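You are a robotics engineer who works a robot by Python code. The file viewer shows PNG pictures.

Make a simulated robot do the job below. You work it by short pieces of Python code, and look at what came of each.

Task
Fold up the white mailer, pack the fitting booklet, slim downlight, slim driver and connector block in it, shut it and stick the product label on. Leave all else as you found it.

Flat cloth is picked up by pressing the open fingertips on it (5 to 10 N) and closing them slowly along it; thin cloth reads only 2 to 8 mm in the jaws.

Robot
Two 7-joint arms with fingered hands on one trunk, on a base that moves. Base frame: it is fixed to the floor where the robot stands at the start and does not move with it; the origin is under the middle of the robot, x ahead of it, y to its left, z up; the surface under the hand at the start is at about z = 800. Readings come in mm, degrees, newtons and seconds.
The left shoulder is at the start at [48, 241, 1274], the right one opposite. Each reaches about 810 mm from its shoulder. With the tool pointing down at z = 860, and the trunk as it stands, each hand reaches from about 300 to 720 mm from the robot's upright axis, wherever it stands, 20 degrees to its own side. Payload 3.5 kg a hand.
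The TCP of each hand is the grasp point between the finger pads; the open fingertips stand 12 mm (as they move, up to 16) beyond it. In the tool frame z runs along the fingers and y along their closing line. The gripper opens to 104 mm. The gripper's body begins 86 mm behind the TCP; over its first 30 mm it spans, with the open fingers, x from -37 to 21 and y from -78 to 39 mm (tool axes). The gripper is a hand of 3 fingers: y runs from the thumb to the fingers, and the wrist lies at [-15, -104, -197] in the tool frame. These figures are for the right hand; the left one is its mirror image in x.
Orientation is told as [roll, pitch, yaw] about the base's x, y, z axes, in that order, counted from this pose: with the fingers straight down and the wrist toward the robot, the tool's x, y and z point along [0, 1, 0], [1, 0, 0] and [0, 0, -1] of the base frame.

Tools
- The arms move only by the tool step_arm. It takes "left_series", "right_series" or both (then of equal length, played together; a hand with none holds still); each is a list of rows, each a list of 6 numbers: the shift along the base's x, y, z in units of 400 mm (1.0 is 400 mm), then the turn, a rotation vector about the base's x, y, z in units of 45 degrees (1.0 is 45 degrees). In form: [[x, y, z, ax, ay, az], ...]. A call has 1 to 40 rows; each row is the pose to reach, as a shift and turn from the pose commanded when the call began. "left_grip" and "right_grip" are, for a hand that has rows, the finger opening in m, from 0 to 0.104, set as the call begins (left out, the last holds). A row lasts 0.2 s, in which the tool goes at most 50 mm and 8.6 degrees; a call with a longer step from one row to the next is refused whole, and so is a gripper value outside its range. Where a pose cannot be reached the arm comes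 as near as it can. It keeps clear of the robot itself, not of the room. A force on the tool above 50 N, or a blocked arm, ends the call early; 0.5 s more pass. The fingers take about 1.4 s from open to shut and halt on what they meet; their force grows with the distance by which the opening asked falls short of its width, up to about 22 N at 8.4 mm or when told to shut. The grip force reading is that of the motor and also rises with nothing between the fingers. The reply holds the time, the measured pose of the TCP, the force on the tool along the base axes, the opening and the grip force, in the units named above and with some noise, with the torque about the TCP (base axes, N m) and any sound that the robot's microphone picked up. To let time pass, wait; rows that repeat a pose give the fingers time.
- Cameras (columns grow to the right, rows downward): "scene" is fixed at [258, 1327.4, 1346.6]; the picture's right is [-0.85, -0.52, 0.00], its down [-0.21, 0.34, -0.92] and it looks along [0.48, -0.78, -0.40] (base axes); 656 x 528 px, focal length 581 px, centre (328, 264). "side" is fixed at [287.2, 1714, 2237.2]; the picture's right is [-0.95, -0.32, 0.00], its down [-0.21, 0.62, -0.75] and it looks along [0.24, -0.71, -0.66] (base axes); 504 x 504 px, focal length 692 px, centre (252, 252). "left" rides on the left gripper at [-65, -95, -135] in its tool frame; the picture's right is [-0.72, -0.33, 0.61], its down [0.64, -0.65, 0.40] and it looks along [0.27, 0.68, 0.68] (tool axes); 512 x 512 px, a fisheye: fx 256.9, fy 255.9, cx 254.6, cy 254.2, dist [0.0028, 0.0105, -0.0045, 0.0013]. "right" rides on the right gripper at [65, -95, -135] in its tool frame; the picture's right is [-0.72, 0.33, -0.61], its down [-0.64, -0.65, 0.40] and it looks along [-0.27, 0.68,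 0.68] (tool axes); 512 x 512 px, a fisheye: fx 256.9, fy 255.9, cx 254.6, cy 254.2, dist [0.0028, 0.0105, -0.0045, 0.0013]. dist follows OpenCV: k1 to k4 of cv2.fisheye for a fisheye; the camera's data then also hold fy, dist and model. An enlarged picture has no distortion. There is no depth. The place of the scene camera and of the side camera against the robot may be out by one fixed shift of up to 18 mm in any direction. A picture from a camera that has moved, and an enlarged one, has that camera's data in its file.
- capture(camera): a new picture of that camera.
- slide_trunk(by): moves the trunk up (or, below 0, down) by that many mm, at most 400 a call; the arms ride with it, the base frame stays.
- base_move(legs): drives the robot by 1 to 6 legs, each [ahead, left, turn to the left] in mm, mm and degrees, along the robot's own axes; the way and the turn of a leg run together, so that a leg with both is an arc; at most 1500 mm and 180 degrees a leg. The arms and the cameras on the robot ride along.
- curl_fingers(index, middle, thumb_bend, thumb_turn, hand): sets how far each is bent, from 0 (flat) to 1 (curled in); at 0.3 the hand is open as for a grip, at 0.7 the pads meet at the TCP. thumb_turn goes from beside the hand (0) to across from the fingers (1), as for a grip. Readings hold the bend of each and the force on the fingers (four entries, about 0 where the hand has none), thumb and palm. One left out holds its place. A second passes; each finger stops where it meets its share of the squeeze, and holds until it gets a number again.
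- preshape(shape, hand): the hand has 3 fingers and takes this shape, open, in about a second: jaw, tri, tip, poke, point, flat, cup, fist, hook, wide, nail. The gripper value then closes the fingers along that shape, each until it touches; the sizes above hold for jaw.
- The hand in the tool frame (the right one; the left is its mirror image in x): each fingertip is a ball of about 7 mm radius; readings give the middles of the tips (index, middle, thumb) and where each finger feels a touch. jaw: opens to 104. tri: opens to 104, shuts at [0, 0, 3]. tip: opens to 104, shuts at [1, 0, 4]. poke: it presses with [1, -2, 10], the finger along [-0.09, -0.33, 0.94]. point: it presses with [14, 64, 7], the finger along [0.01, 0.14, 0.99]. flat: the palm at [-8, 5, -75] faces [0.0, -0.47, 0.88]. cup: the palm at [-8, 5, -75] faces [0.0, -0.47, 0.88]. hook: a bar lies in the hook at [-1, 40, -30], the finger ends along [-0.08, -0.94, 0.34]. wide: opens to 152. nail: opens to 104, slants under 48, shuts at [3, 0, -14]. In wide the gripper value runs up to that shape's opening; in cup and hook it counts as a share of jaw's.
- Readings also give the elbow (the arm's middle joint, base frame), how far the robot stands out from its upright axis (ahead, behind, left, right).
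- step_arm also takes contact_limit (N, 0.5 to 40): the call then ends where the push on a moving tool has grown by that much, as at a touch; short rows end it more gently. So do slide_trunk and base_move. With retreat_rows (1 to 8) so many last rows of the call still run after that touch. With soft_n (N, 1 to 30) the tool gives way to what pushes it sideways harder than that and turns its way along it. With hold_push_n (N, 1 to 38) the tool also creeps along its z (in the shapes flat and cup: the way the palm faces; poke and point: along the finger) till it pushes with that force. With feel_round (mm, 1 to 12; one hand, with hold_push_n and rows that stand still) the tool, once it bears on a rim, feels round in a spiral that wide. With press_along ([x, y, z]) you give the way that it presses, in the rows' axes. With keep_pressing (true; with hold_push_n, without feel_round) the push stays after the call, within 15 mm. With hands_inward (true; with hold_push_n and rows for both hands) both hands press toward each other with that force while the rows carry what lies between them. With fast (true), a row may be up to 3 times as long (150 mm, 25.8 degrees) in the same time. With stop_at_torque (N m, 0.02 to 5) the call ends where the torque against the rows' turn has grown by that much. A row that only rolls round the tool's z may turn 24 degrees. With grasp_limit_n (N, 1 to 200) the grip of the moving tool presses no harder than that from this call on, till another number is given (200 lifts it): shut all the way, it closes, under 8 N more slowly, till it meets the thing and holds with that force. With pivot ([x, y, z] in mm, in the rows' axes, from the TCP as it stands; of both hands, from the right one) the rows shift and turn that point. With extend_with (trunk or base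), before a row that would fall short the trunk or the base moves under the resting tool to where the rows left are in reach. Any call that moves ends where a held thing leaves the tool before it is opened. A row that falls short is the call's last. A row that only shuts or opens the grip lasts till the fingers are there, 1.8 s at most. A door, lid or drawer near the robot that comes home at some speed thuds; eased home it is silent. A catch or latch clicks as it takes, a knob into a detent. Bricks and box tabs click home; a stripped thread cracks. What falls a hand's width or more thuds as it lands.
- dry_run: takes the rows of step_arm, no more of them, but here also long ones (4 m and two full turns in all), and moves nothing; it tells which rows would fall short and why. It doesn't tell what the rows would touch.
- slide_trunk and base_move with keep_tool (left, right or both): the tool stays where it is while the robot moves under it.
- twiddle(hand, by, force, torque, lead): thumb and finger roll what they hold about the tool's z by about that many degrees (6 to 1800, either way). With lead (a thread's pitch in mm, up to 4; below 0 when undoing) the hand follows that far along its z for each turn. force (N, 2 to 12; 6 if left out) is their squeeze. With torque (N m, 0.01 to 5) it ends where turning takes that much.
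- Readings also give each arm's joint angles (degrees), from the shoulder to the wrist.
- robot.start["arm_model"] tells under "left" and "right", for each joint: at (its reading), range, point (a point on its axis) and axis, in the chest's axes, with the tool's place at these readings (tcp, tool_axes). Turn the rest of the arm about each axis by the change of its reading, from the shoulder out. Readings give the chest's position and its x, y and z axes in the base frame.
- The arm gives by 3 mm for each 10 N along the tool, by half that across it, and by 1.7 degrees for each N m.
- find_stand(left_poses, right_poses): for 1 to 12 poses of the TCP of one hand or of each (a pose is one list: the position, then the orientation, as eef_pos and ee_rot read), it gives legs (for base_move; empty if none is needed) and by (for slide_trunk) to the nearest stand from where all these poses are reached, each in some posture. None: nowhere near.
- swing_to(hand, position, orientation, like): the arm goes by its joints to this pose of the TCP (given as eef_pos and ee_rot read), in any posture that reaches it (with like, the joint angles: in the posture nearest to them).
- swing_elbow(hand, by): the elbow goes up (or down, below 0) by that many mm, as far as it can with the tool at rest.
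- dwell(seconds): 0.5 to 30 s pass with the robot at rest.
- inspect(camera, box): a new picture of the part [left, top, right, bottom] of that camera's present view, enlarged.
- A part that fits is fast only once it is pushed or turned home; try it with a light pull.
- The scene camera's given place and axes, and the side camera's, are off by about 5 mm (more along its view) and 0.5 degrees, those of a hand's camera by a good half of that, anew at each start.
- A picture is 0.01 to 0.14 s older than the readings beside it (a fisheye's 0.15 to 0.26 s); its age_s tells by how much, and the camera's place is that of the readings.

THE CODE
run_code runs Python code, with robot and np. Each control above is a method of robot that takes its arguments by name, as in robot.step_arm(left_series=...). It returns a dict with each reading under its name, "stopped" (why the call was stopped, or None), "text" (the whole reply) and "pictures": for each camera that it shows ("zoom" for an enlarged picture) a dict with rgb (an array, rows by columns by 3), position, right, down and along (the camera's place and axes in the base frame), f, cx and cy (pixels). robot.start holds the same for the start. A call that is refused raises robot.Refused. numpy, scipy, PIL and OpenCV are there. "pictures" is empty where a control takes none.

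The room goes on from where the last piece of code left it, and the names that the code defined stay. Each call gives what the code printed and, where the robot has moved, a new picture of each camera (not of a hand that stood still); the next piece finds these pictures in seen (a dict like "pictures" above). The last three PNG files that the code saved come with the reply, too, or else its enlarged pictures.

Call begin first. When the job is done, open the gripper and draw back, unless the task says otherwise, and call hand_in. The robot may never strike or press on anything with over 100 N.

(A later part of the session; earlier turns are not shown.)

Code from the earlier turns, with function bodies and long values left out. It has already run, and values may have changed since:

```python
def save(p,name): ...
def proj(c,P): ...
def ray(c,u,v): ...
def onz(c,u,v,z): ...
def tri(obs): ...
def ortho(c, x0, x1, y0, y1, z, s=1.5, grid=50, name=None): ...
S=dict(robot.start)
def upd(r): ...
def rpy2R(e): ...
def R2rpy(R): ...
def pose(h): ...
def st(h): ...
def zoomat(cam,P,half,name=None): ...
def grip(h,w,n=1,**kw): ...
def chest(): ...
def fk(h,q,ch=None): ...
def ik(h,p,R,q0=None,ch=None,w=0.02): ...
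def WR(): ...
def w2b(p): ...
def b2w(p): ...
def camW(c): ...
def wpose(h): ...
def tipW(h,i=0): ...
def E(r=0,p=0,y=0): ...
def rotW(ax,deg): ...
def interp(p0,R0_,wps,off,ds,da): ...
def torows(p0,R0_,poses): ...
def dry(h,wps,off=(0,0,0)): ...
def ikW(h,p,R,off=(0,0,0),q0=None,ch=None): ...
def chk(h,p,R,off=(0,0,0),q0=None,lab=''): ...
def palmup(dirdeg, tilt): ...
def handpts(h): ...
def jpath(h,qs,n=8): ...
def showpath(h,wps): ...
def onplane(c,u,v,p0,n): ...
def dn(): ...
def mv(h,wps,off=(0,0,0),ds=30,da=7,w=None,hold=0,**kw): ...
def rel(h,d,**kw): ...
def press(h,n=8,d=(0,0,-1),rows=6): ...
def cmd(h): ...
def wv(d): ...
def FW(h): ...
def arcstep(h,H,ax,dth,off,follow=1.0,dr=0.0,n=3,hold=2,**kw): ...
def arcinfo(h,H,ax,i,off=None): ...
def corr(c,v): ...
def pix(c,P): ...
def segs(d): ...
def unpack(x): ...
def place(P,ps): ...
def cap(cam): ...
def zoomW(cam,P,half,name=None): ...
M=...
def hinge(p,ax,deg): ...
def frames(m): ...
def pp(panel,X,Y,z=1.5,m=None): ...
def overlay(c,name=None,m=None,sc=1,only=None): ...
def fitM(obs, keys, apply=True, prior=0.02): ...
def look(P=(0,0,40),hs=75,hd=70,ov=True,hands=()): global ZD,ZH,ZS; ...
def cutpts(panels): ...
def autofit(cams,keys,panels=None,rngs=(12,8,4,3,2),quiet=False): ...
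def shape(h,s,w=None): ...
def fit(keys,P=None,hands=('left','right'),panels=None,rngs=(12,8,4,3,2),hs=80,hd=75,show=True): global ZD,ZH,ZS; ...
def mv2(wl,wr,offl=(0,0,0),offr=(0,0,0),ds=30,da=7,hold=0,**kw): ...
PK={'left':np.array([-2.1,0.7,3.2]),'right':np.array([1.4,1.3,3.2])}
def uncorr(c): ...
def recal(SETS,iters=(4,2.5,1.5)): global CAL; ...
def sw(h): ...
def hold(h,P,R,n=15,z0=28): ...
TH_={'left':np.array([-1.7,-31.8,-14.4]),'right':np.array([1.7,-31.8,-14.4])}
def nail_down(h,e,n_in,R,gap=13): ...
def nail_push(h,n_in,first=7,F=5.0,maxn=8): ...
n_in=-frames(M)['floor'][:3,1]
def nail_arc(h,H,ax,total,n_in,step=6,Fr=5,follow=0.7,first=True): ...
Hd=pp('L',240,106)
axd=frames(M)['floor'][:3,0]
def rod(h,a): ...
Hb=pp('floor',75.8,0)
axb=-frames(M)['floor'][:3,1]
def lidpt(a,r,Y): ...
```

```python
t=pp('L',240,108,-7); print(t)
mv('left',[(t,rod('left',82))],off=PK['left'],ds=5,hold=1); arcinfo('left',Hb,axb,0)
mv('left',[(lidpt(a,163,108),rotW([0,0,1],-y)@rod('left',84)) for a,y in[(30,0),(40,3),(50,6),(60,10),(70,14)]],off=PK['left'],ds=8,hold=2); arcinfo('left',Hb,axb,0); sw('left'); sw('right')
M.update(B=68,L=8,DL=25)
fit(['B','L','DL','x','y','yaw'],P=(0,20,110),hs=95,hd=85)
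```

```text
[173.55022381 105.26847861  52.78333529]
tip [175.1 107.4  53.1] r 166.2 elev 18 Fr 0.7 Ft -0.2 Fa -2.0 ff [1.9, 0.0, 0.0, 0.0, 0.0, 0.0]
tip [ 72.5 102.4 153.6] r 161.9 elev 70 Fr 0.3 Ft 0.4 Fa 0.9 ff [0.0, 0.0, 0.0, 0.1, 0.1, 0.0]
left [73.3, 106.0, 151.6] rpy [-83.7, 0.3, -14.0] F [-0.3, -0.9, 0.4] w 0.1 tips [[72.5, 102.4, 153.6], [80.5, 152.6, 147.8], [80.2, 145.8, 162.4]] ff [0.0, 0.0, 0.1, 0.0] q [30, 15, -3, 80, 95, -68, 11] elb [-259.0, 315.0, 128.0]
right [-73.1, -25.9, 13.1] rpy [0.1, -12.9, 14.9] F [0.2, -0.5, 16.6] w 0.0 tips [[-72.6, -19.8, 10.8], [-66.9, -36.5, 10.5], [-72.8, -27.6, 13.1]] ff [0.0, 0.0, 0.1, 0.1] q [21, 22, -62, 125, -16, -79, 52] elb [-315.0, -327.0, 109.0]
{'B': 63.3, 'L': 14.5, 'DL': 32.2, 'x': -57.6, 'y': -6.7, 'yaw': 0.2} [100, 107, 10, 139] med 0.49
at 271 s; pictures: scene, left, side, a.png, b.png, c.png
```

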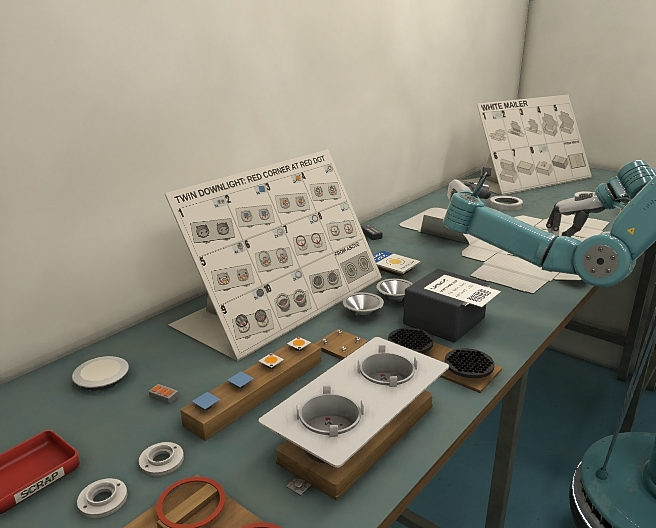

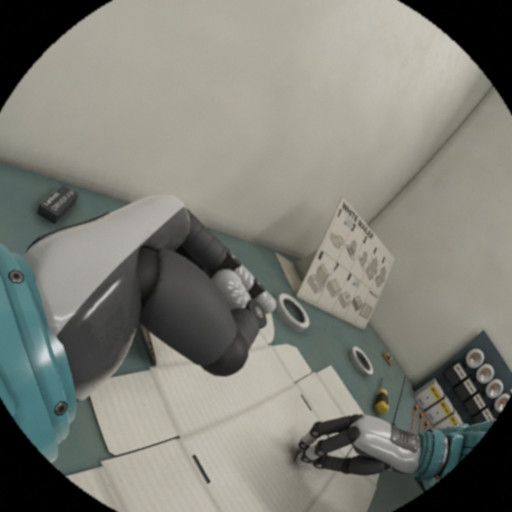

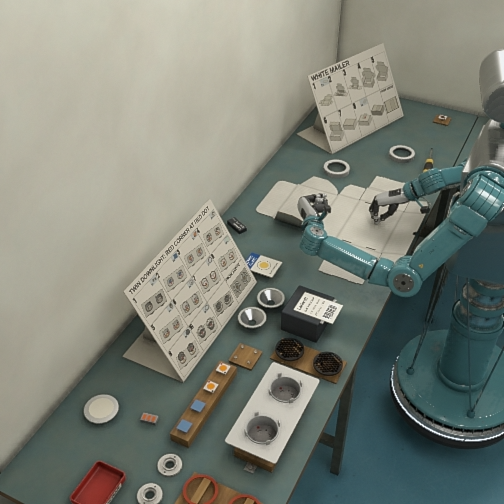

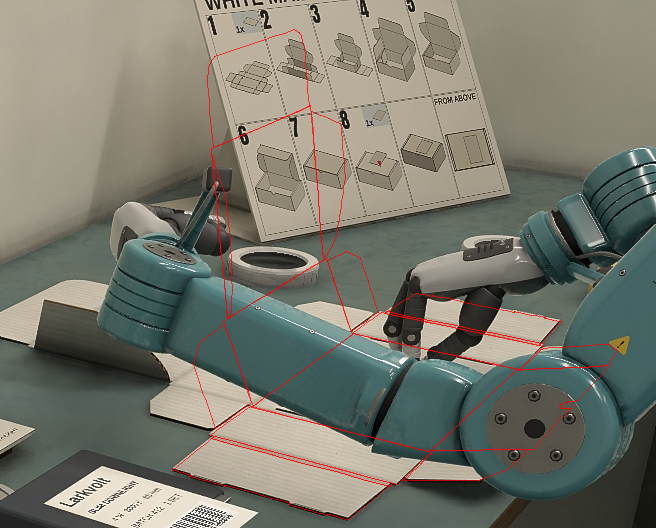

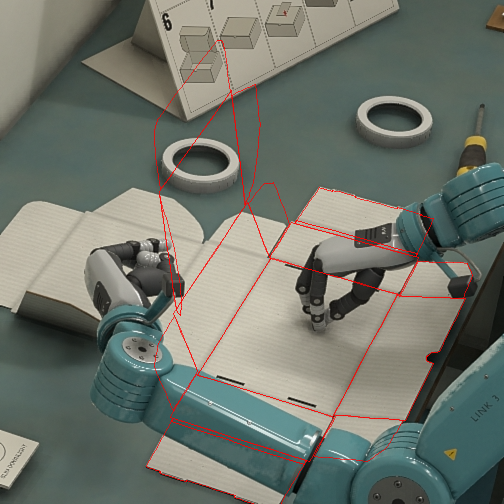

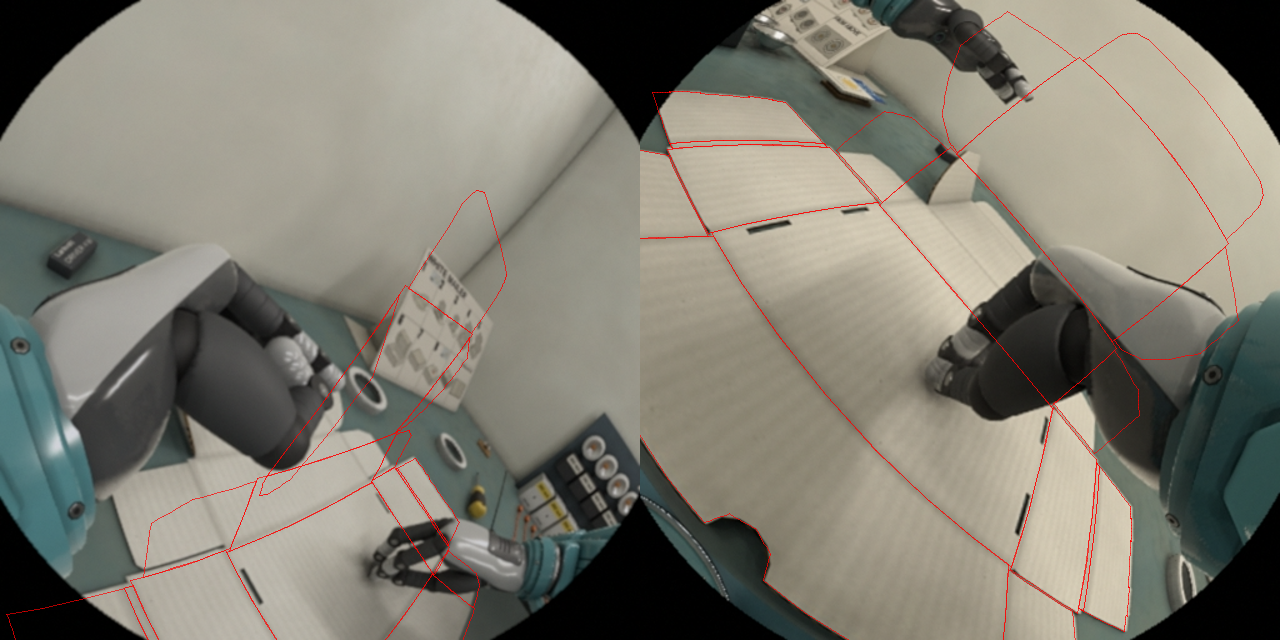

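```python
M.update(B=2,L=-1,DL=72)
mv('left',[([90,190,200],E(-30,0,-30)),([120,170,150],E(0,0,-60))]); shape('left','jaw',50)
fit(['B','L','DL','x','y','yaw'],P=(80,40,30),rngs=(14,8,4,3,2)); sw('left')
```

```text
{'B': 0.1, 'L': -0.3, 'DL': 62.5, 'x': -57.1, 'y': -6.2, 'yaw': 0.2} [180, 179, 76, 194] med 0.48
left [120.1, 172.9, 150.5] rpy [-0.3, 0.0, -60.0] F [0.3, 0.8, -0.2] w 49.8 tips [[131.3, 142.1, 146.2], [145.8, 150.8, 146.0], [103.8, 202.2, 148.3]] ff [0.0, 0.0, 0.0, 0.0] q [61, 27, -32, 81, 67, -84, -30] elb [-158.0, 365.0, 244.0]
at 277 s; pictures: scene, left, side, a.png, b.png, c.png
```

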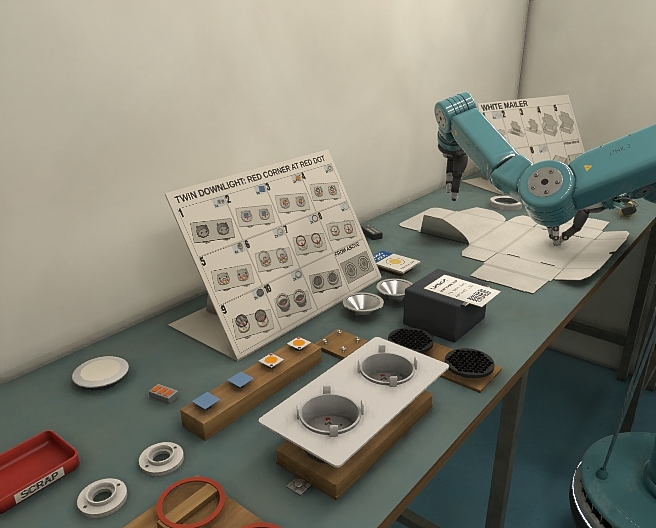

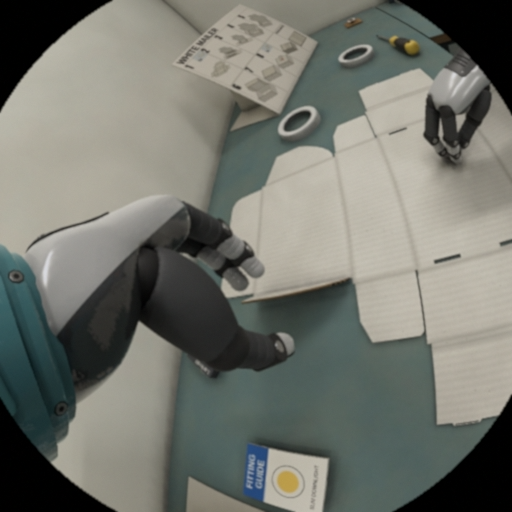

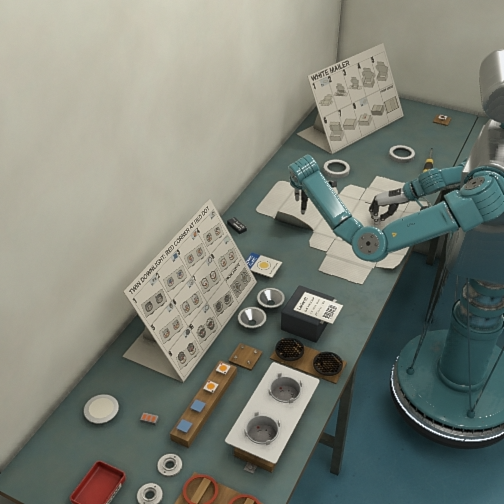

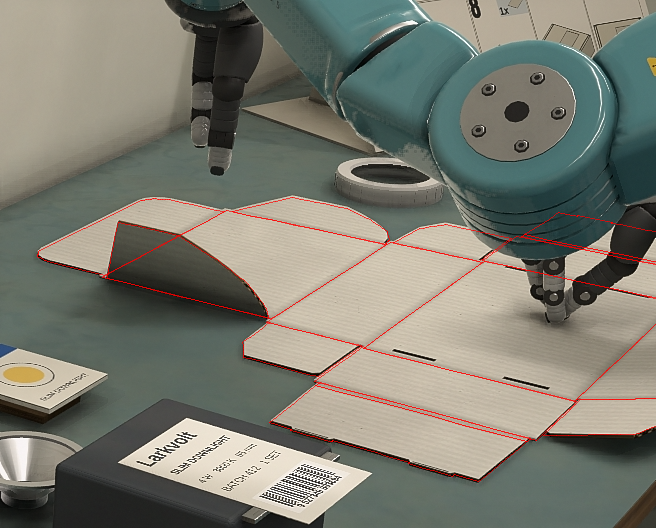

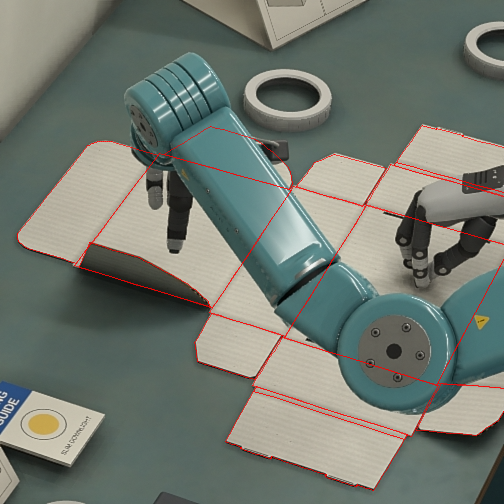

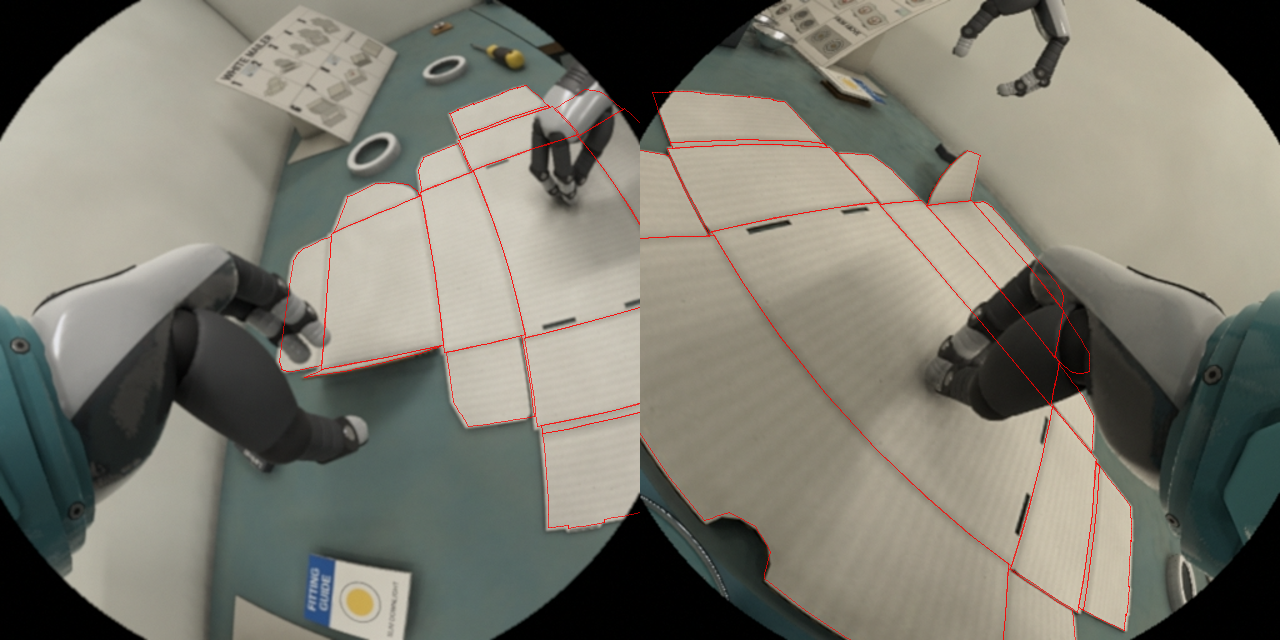

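```python
def flap_pose(panel,X,Y,psi,m,s=1):
    T=frames(m)[panel]; out=T[:3,1]*s; nrm=T[:3,2]; z=-out; y=nrm; x=np.cross(y,z)
    R=np.stack([x,y,z],1); return (T@[X,Y,1.5,1])[:3], rotW(nrm,psi*s)@R
def sim(h,wps,off=(0,0,0),q0=None):
    q=q0
    for p,R in wps:
        q,e,a,pts=ikW(h,p,R,off,q); print(np.round(p),R2rpy(R).round(0),'err',round(e,1),round(a,1),'q',q.round(0),'elb',pts[3].round(0),'wr',pts[5].round(0))
def backpath(B,m=None):
    m=dict(m or M); m['B']=B; return flap_pose('DL',238,152,25-95*min(B,115)/115,m)
M['L']=0;M['B']=0
sim('left',[backpath(b) for b in(0,20,40,60,80,100,115)])
```

```text
[180. 122.  42.] [ 25. -28. -90.] err 0.0 0.0 q [  52.   12.  -15.   45.   87.  -68. -107.] elb [-168.  298.  196.] wr [110. 300. 158.]
[157. 122.  95.] [  31.  -26. -100.] err 0.0 0.0 q [  50.   16.  -16.   61.   88.  -74. -103.] elb [-180.  319.  190.] wr [ 99. 305. 210.]
[116. 122. 137.] [  35.  -21. -108.] err 0.0 0.0 q [ 46.  21. -16.  79.  88. -79. -97.] elb [-198.  343.  182.] wr [ 69. 303. 259.]
[ 64. 122. 162.] [  38.  -13. -114.] err 0.0 0.0 q [ 42.  26. -17.  97.  87. -81. -91.] elb [-221.  368.  175.] wr [ 20. 294. 298.]
[  6. 121. 168.] [  40.   -5. -117.] err 0.0 0.0 q [ 35.  31. -17. 115.  82. -82. -85.] elb [-250.  391.  169.] wr [-44. 278. 320.]
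[-50. 121. 154.] [  41.    5. -117.] err 0.0 0.0 q [ 27.  35. -18. 132.  72. -82. -80.] elb [-287.  409.  160.] wr [-115.  256.  320.]
[-87. 121. 131.] [  42.   11. -115.] err 0.0 0.0 q [ 19.  37. -21. 142.  60. -82. -77.] elb [-321.  415.  151.] wr [-168.  238.  304.]
at 277 s; pictures: none, as the robot has not moved
```

```python
def backpath(B,m=None):
    m=dict(m or M); m['B']=B; return flap_pose('DL',238,152,25-110*min(B,115)/115,m)
p,R=backpath(0)
mv('left',[(p-R[:,2]*55,R)],w=36); mv('left',[(p,R)],ds=8,contact_limit=5); sw('left')
grip('left',0,3); sw('left')
zoomW('left',p,70,'c.png')
M0=dict(M)
for b in(10,20,30,45,60):
    mv('left',[backpath(b-5,M0),backpath(b,M0)],ds=8,da=4,hold=2); print(b,FW('left').round(1),S['left_grip_width'],S['left_finger forces'],b2w(S['left_elbow']).round(0))
    if np.linalg.norm(FW('left'))>10 or S['left_grip_width']<0.3 and max(S['left_finger forces'])<1: break
M['B']=b
fit(['B','L','DL','x','y','yaw'],P=(0,20,110),hs=95,hd=85,show=False)
```

```text
left [180.5, 122.2, 41.8] rpy [25.1, -27.3, -90.2] F [0.4, -0.8, -0.9] w 34.8 tips [[176.1, 97.3, 47.8], [191.8, 101.0, 55.1], [182.0, 143.8, 27.6]] ff [0.0, 0.1, 0.1, 0.0] q [53, 14, -20, 45, 92, -66, -107] elb [-169.0, 306.0, 199.0]
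left [180.3, 121.8, 42.0] rpy [25.1, -27.4, -90.2] F [0.2, -1.4, 0.0] w 0.1 tips [[178.1, 115.6, 38.4], [190.7, 119.3, 44.6], [181.7, 129.2, 36.3]] ff [13.8, 6.6, 19.7, 0.0] q [53, 14, -20, 45, 92, -66, -107] elb [-169.0, 306.0, 199.0]
10 [-0.6 -1.2 -2.8] 0.1 [11.7, 8.8, 0.0, 0.0, 20.2, 0.0] [-166.  316.  204.]
20 [-0.7 -3.1 -3.7] 0.1 [11.5, 8.9, 0.0, 0.0, 19.9, 0.1] [-170.  327.  202.]
30 [-1.2 -2.2 -5.1] 0.1 [11.4, 8.7, 0.1, 0.1, 19.9, 0.0] [-175.  338.  199.]
45 [-0.5 -2.2 -7.1] 0.1 [11.6, 7.7, 0.0, 0.1, 19.6, 0.1] [-184.  360.  201.]
60 [ 1.2 -1.3 -4.4] 0.1 [11.1, 6.6, 0.0, 0.0, 17.6, 0.0] [-200.  381.  202.]
{'B': 58.1, 'L': 2.4, 'DL': 63.7, 'x': -58.2, 'y': -5.2, 'yaw': 0.7} [161, 166, 60, 179] med 0.47
at 291 s; pictures: scene, left, side, c.png, a.png, b.png
```

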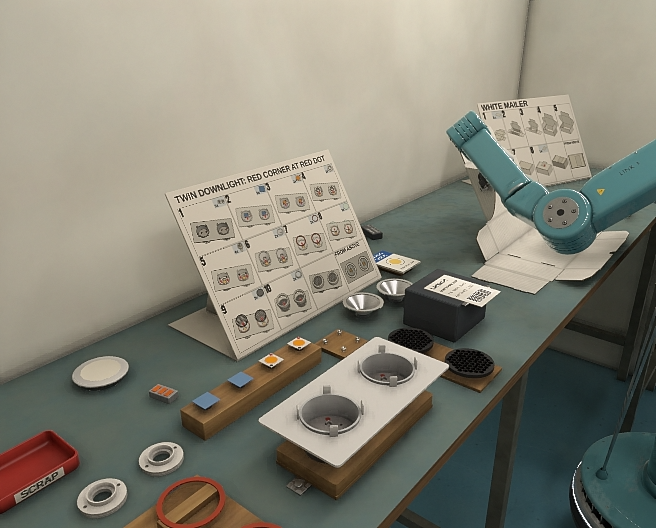

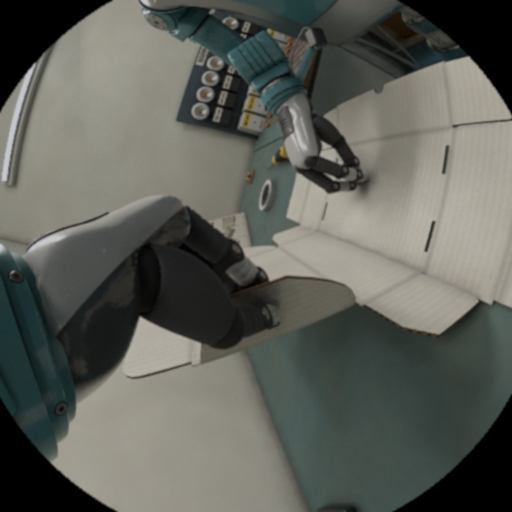

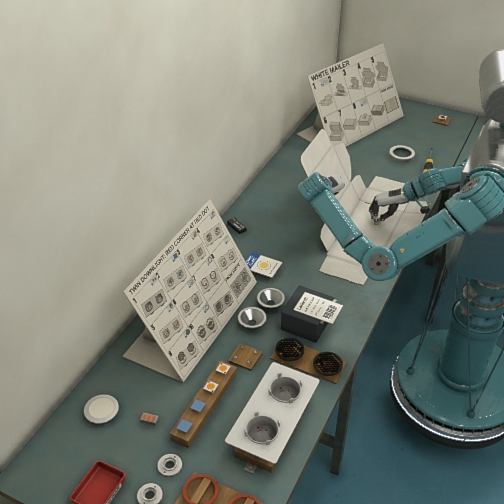

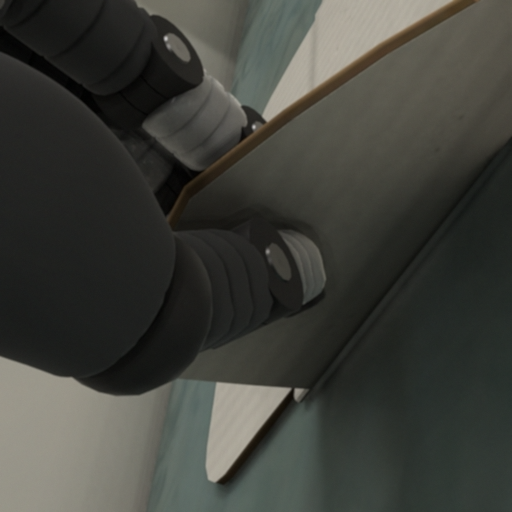

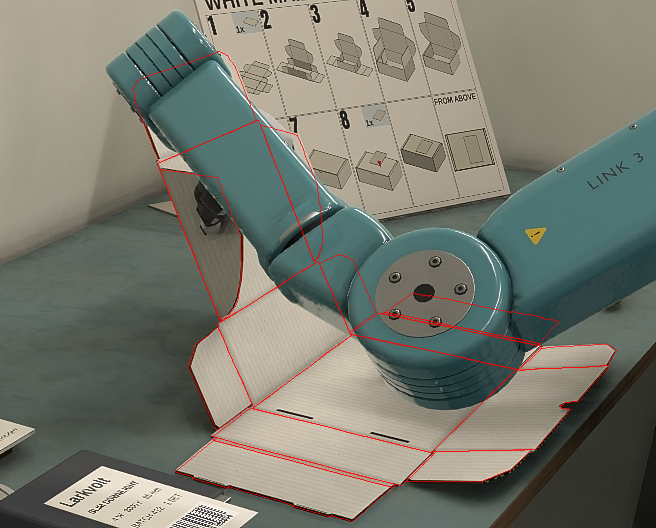

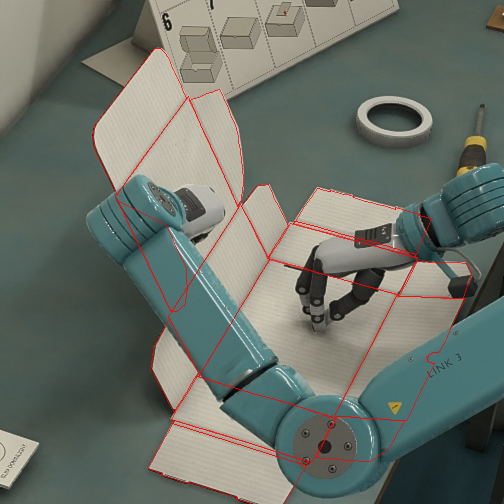

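```python
M0.update(x=-58.2,y=-5.2,yaw=0.6)
for b in(75,90,102,114):
    mv('left',[backpath(b-6,M0),backpath(b,M0)],ds=8,da=4,hold=2); print(b,FW('left').round(1),S['left_finger forces'],b2w(S['left_elbow']).round(0),S['left_joint angles'][3],FW('right').round(1))
    if np.linalg.norm(FW('left'))>11 or max(S['left_finger forces'])<1: break
M['B']=b-3
fit(['B','L','DL','x','y','yaw'],P=(-50,20,110),hs=95,hd=85)
```

```text
75 [ 3.1 -1.6 -3.1] [10.9, 6.9, 0.0, 0.0, 17.7, 0.1] [-216.  397.  207.] 105.8 [-3.4  0.7 18.3]
90 [ 3.1 -2.2 -3.9] [11.1, 7.2, 0.0, 0.0, 18.0, 0.0] [-227.  413.  202.] 118.7 [-3.7  0.9 18.2]
102 [ 3.4 -1.5 -1.6] [11.0, 7.6, 0.0, 0.0, 18.1, 0.0] [-240.  421.  199.] 128.1 [-2.1  1.1 18.7]
114 [ 3.9 -1.8 -3.8] [11.9, 7.7, 0.0, 0.1, 18.8, 0.1] [-253.  427.  194.] 136.0 [-3.5  1.5 19. ]
{'B': 112.5, 'L': -0.0, 'DL': 64.6, 'x': -59.0, 'y': -4.0, 'yaw': 1.3} [75, 103, 85, 107] med 0.54
at 299 s; pictures: scene, left, side, a.png, b.png, c.png
```

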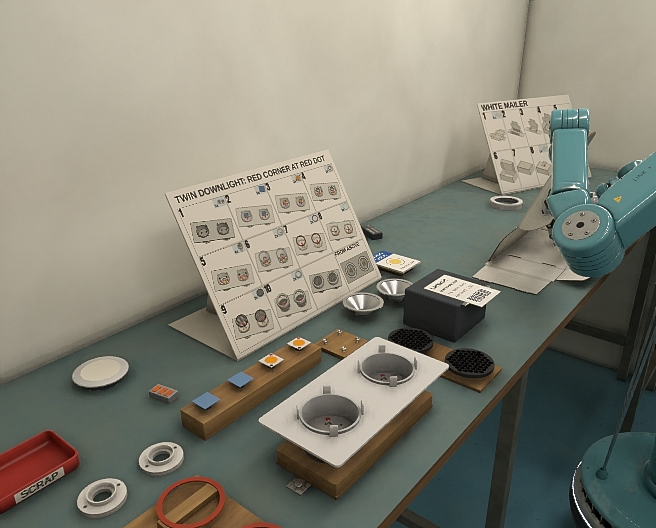

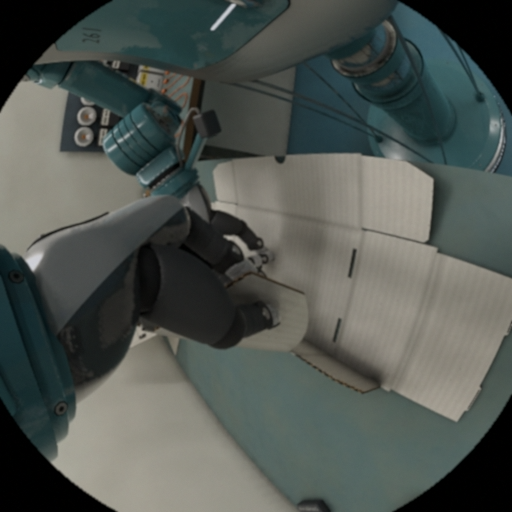

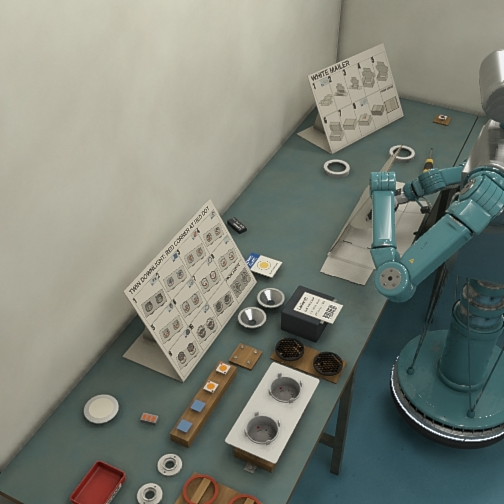

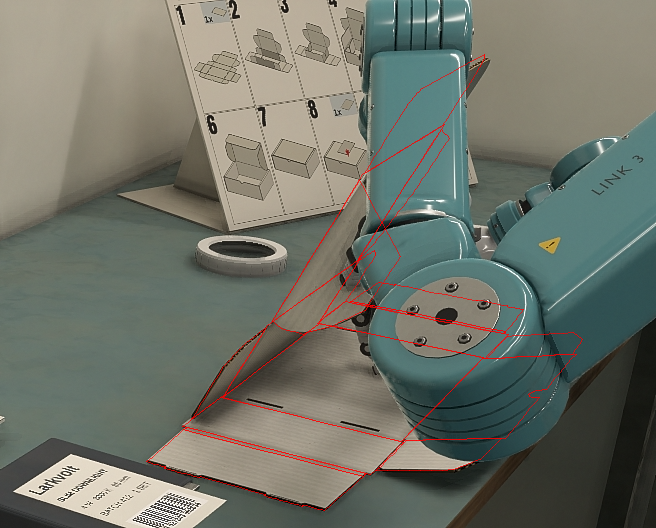

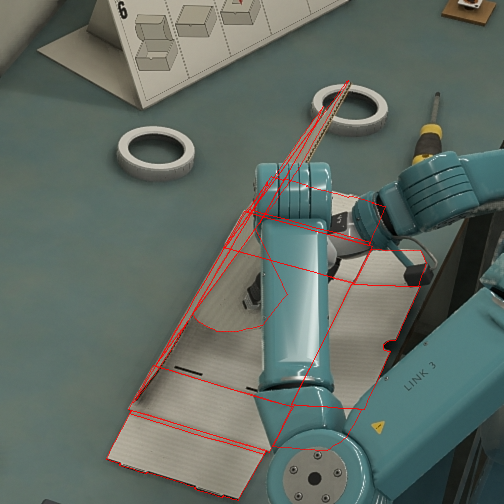

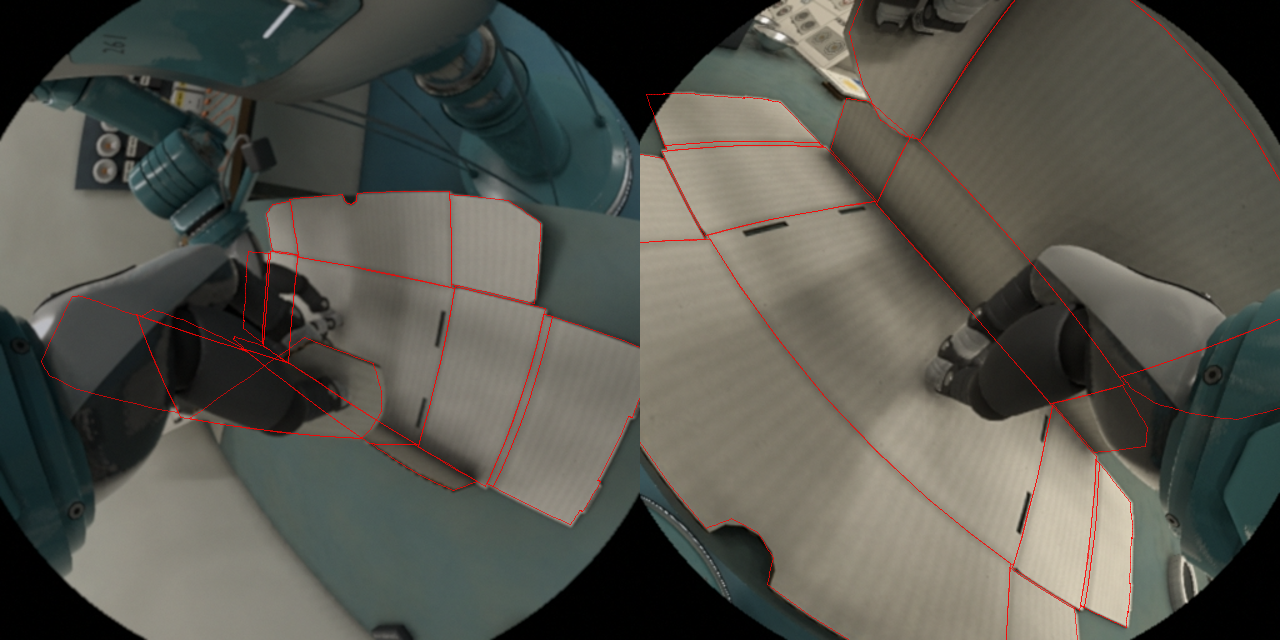

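```python
for b in(106,98,90):
    mv('left',[backpath(b,M0)],ds=6,da=3,hold=3); F=FW('left'); a=np.radians(b+14); print(b,F.round(1),'Ft',round(-F[0]*np.sin(a)+F[2]*np.cos(a),1))
grip('left',24,3); upd(robot.dwell(seconds=2))
M['B']=88
fit(['B','L','DL','x','y','yaw'],P=(-30,20,110),hs=95,hd=85,show=False); sw('left')
```

```text
106 [ 0.9 -1.5 -2. ] Ft 0.2
98 [ 2.4 -1.  -3.8] Ft -0.8
90 [ 1.  -0.2 -1.5] Ft -0.6
{'B': 80.3, 'L': 7.2, 'DL': 66.9, 'x': -59.0, 'y': -4.3, 'yaw': 1.3} [127, 106, 83, 154] med 0.52
left [-25.2, 124.1, 165.1] rpy [28.5, 0.1, -117.0] F [0.7, -0.3, 0.1] w 26.6 tips [[-36.9, 108.2, 158.6], [-24.1, 102.5, 166.7], [-13.5, 144.1, 162.9]] ff [0.0, 0.0, 0.2, 0.0] q [44, 38, -29, 118, 84, -85, -72] elb [-228.0, 416.0, 205.0]
at 307 s; pictures: scene, left, side, a.png, b.png
```

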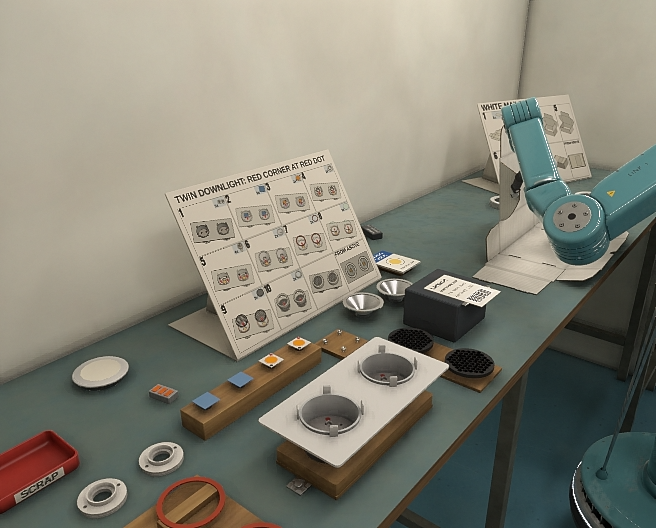

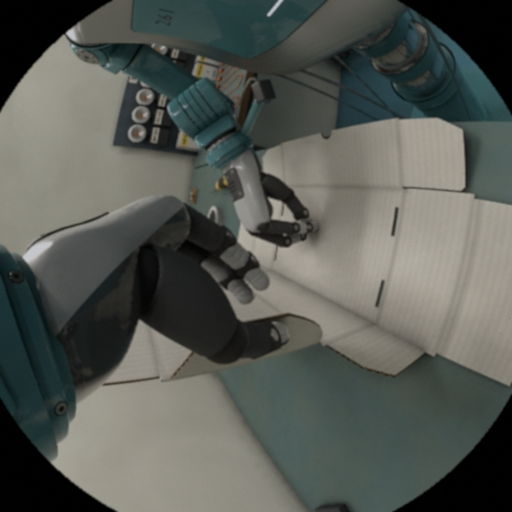

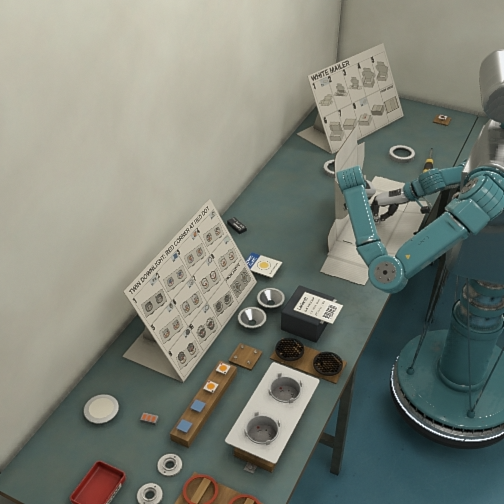

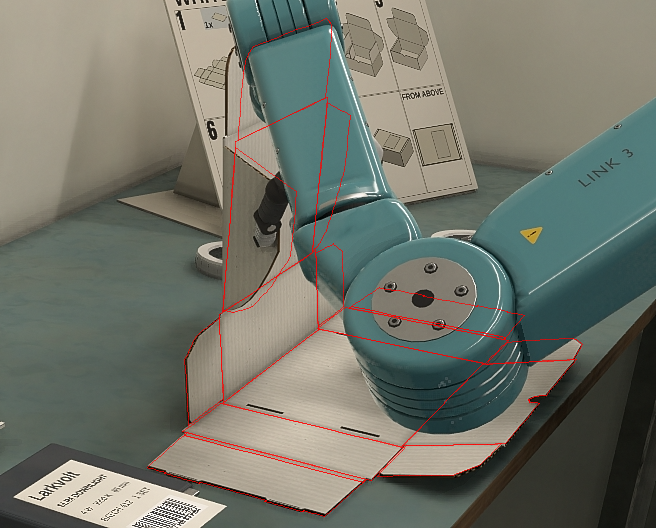

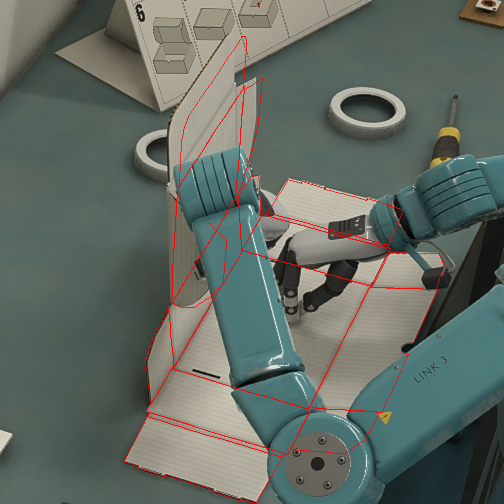

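```python
p,R=cmd('left')
mv('left',[(p+[-55,25,10],R)],ds=8,contact_limit=4); mv('left',[(p+[-70,130,10],R)]); sw('left')
fit(['B','L','T','DL','DR','x','y','yaw'],P=(-10,20,130),hs=95,hd=85,show=True)
```

```text
left [-92.9, 256.2, 175.0] rpy [28.5, 0.0, -117.0] F [0.4, 0.3, -0.2] w 24.3 tips [[-104.7, 240.3, 168.6], [-91.8, 234.6, 176.7], [-82.9, 273.1, 172.7]] ff [0.0, 0.1, 0.0, 0.0] q [16, 61, 2, 126, 105, -83, -88] elb [-346.0, 505.0, 251.0]
{'B': 72.1, 'L': 15.1, 'T': 5.6, 'DL': 75.3, 'DR': 86.5, 'x': -59.1, 'y': -4.1, 'yaw': 1.3} [133, 133, 75, 179] med 0.56
at 311 s; pictures: scene, left, side, a.png, b.png, c.png
```

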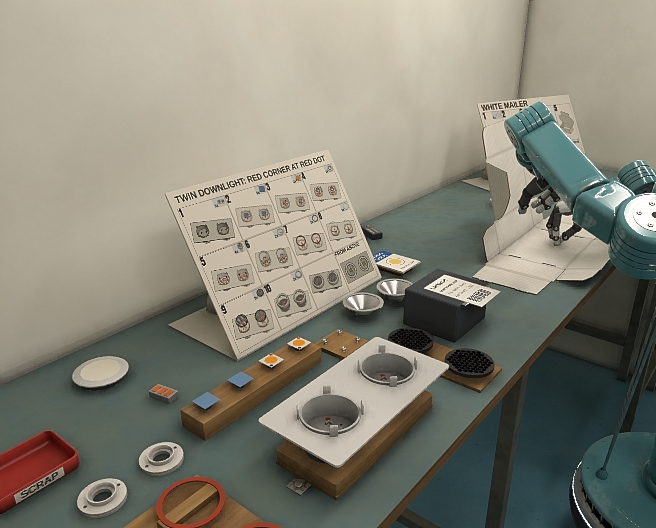

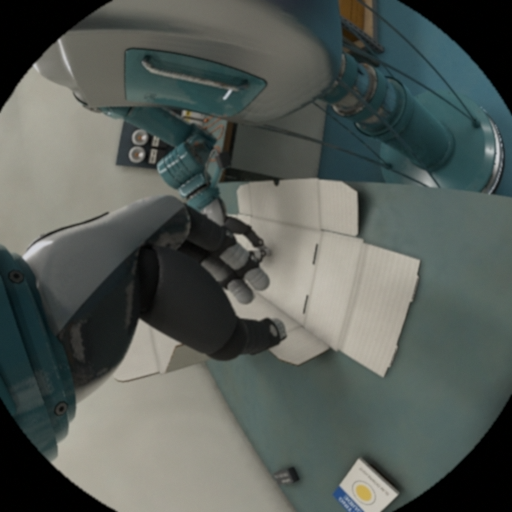

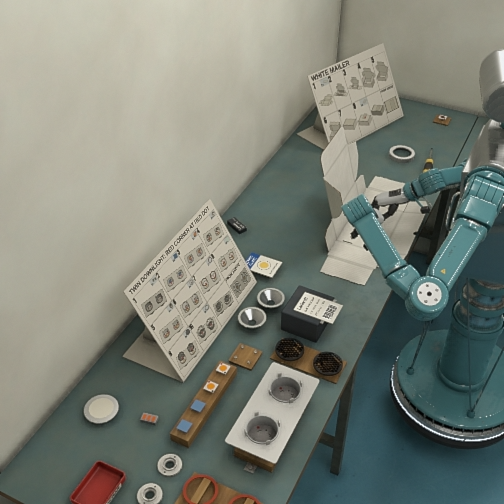

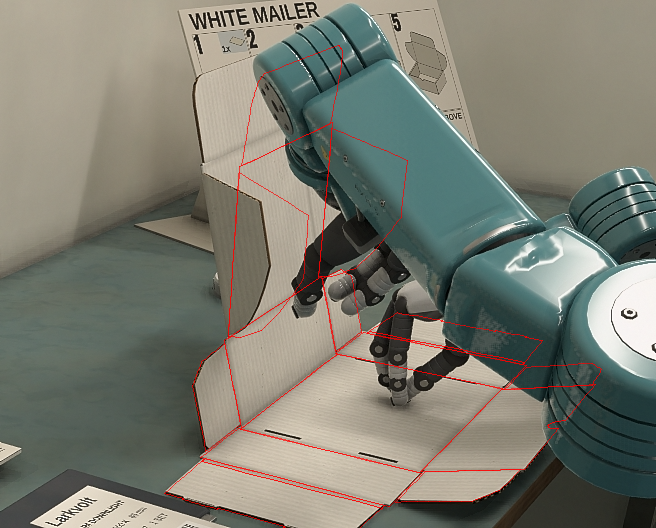

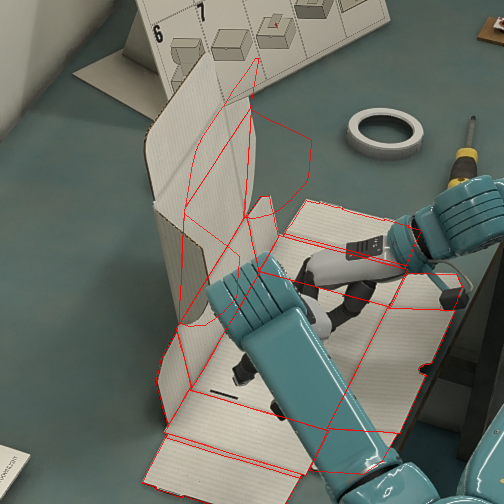

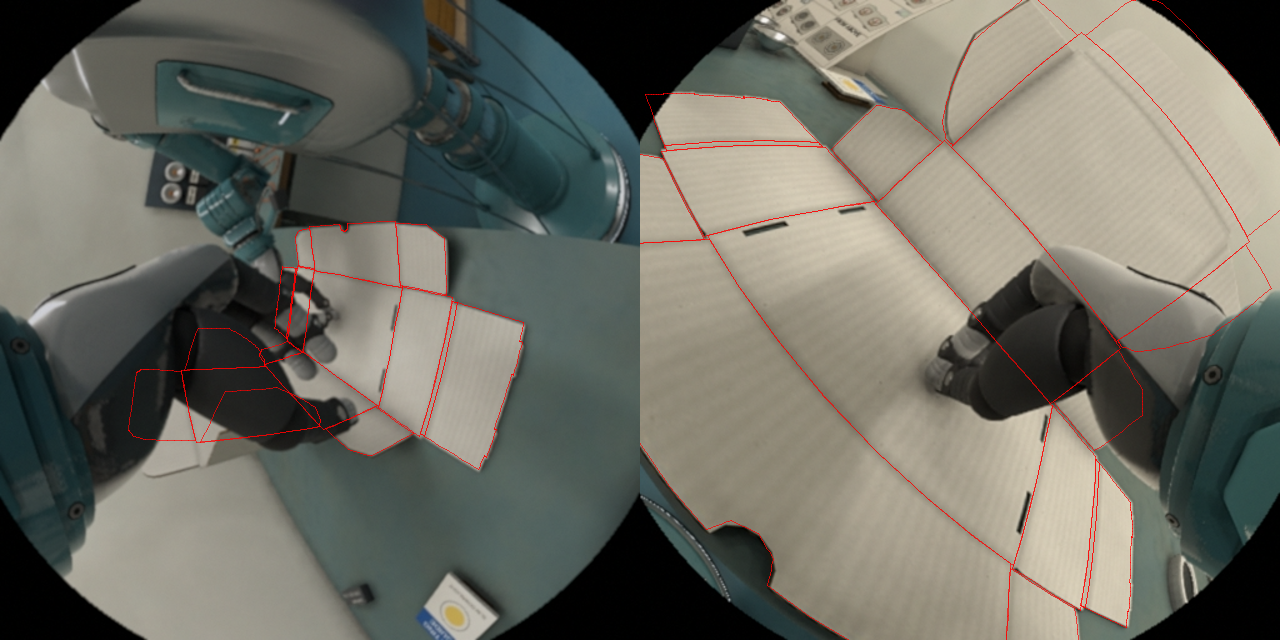

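```python
M.update(B=72,L=0,T=0,DR=0,DL=62)
rel('right',[0,0,25])
r=upd(robot.base_move(legs=[[-85,0,0]])); CMD={'left':None,'right':None}; print(b2w(S['chest position']))
t=pp('floor',-45,-45)
chk('right',[t[0],t[1],14],E(0,-33,10))
hold('right',t,E(0,-33,10),18,z0=25)
fit(['B','L','DL','x','y','yaw'],P=(-10,20,130),hs=95,hd=85,show=False)
def backpath(B,m=None):
    m=dict(m or M); m['B']=B; return flap_pose('DL',238,152,-35-45*np.clip((B-70)/65,0,1),m)
sim('left',[backpath(b) for b in(72,95,115,135)])
```

```text
[-4.95377497e+02 -4.63705518e-01  3.91000000e+02]
 right err 0.0 0.0 q [ 18.  26. -63. 117. -42. -62.  70.] elbow [-412. -352.  113.] wrist [-292.  -99.  123.]
STOP: stopped in row 7 (right hand): the force on the tool changed by as much as was asked; the commanded pose now l
right [-104.0, -48.9, 12.8] rpy [0.2, -33.8, 9.9] F [-4.5, -2.2, 17.0] w 0.0 tips [[-102.4, -42.6, 10.3], [-96.9, -59.2, 10.1], [-102.9, -52.2, 12.5]] ff [0.0, 0.0, 35.2, 0.0] q [16, 25, -60, 116, -43, -60, 69] elb [-424.0, -347.0, 110.0]
{'B': 72.1, 'L': 1.8, 'DL': 61.0, 'x': -58.9, 'y': -4.5, 'yaw': 1.3} [212, 194, 116, 116] med 0.56
[ 23. 126. 168.] [  39.   -8. -117.] err 0.0 0.0 q [ 52.  26. -24.  86.  87. -81. -98.] elb [-270.  365.  208.] wr [-22. 289. 314.]
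[-43. 124. 158.] [  44.    3. -118.] err 0.0 0.0 q [ 40.  33. -24. 111.  78. -78. -91.] elb [-319.  397.  183.] wr [-110.  267.  317.]
[-93. 123. 129.] [  48.   13. -115.] err 0.0 0.0 q [ 28.  37. -25. 128.  62. -74. -87.] elb [-369.  413.  164.] wr [-186.  244.  293.]
[-130.  122.   85.] [  53.   21. -109.] err 0.0 0.0 q [ 13.  37. -29. 137.  39. -67. -86.] elb [-431.  411.  142.] wr [-253.  220.  244.]
at 319 s; pictures: scene, right, left, side, a.png, b.png
```

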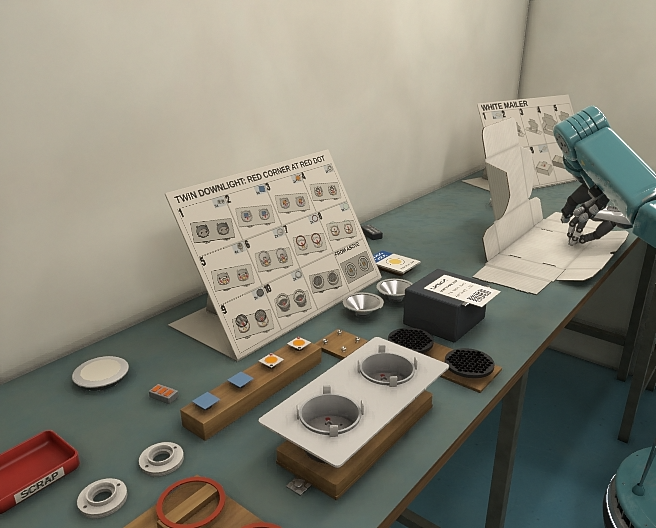

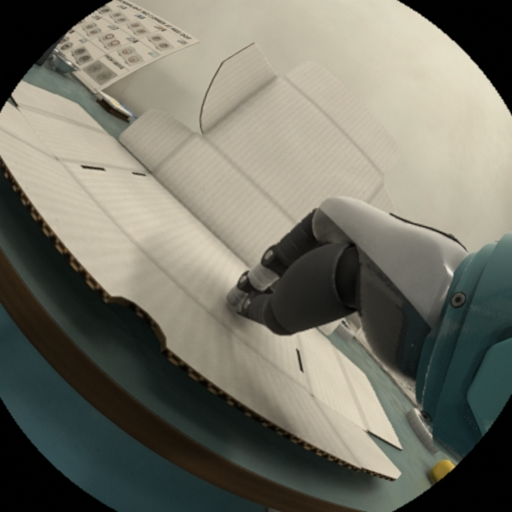

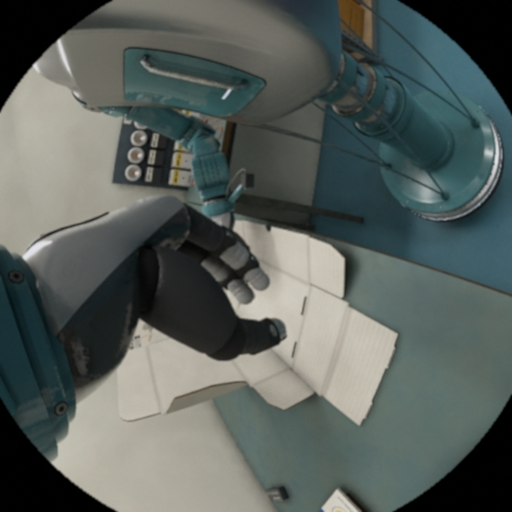

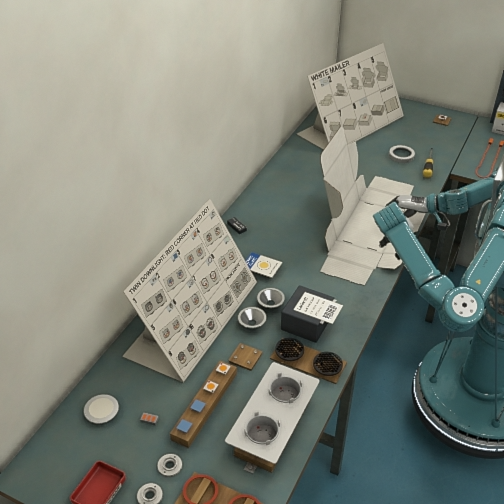

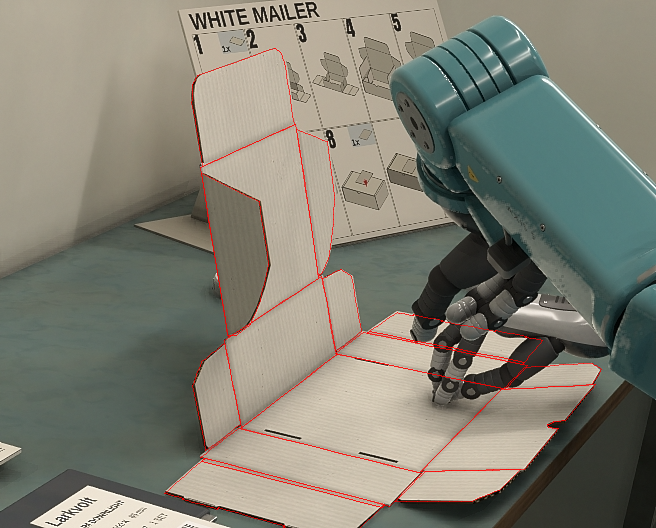

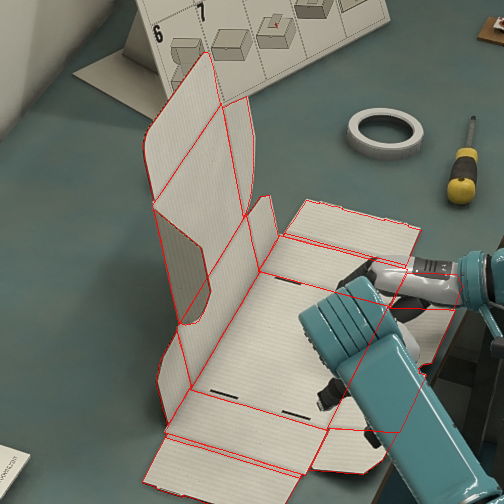

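```python
M0=dict(M); M0['L']=1.0
p,R=backpath(72.3,M0)
mv('left',[(p-R[:,2]*70+[0,20,0],R),(p-R[:,2]*45,R)],w=36); mv('left',[(p,R)],ds=8,contact_limit=4); grip('left',0,3); sw('left')
M0['L']=0
for b in(85,100,112,124,135):
    mv('left',[backpath(b-6,M0),backpath(b,M0)],ds=8,da=4,hold=2); print(b,FW('left').round(1),S['left_finger forces'],b2w(S['left_elbow']).round(0),S['left_joint angles'][3],FW('right').round(1))
    if np.linalg.norm(FW('left'))>11 or max(S['left_finger forces'])<1: break
M['B']=b-2
fit(['B','L','DL','x','y','yaw'],P=(-70,20,90),hs=95,hd=85)
```

```text
left [23.1, 126.0, 168.3] rpy [38.6, -8.1, -116.8] F [0.8, 0.2, 1.0] w 0.0 tips [[20.1, 122.8, 166.4], [32.3, 117.6, 173.2], [29.1, 131.4, 165.0]] ff [12.5, 8.6, 20.8, 0.0] q [54, 28, -27, 84, 90, -79, -98] elb [-267.0, 374.0, 214.0]
85 [ 0.6 -1.2  0.5] [11.0, 10.7, 0.0, 0.0, 20.4, 0.0] [-290.  393.  205.] 98.4 [-3.9 -1.3 16.8]
100 [ 1.7 -1.3  1.3] [9.4, 12.4, 0.0, 0.0, 21.0, 0.0] [-323.  413.  196.] 113.6 [-3.8 -1.6 16.8]
112 [ 1.  -3.   1.6] [8.3, 13.6, 0.0, 0.0, 20.0, 0.0] [-348.  426.  190.] 124.0 [-2.4 -1.  18.9]
124 [ 2.  -2.8  1.2] [8.5, 14.3, 0.1, 0.0, 20.4, 0.0] [-377.  434.  179.] 131.8 [-2.9 -0.5 18. ]
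135 [ 1.7 -3.6  1.5] [11.2, 13.6, 0.0, 0.0, 22.7, 0.0] [-406.  437.  166.] 136.0 [-2.5 -0.2 17.6]
{'B': 131.6, 'L': 3.4, 'DL': 62.8, 'x': -59.4, 'y': -4.0, 'yaw': 1.4} [107, 199, 98, 64] med 0.49
at 336 s; pictures: scene, left, side, a.png, b.png, c.png
```

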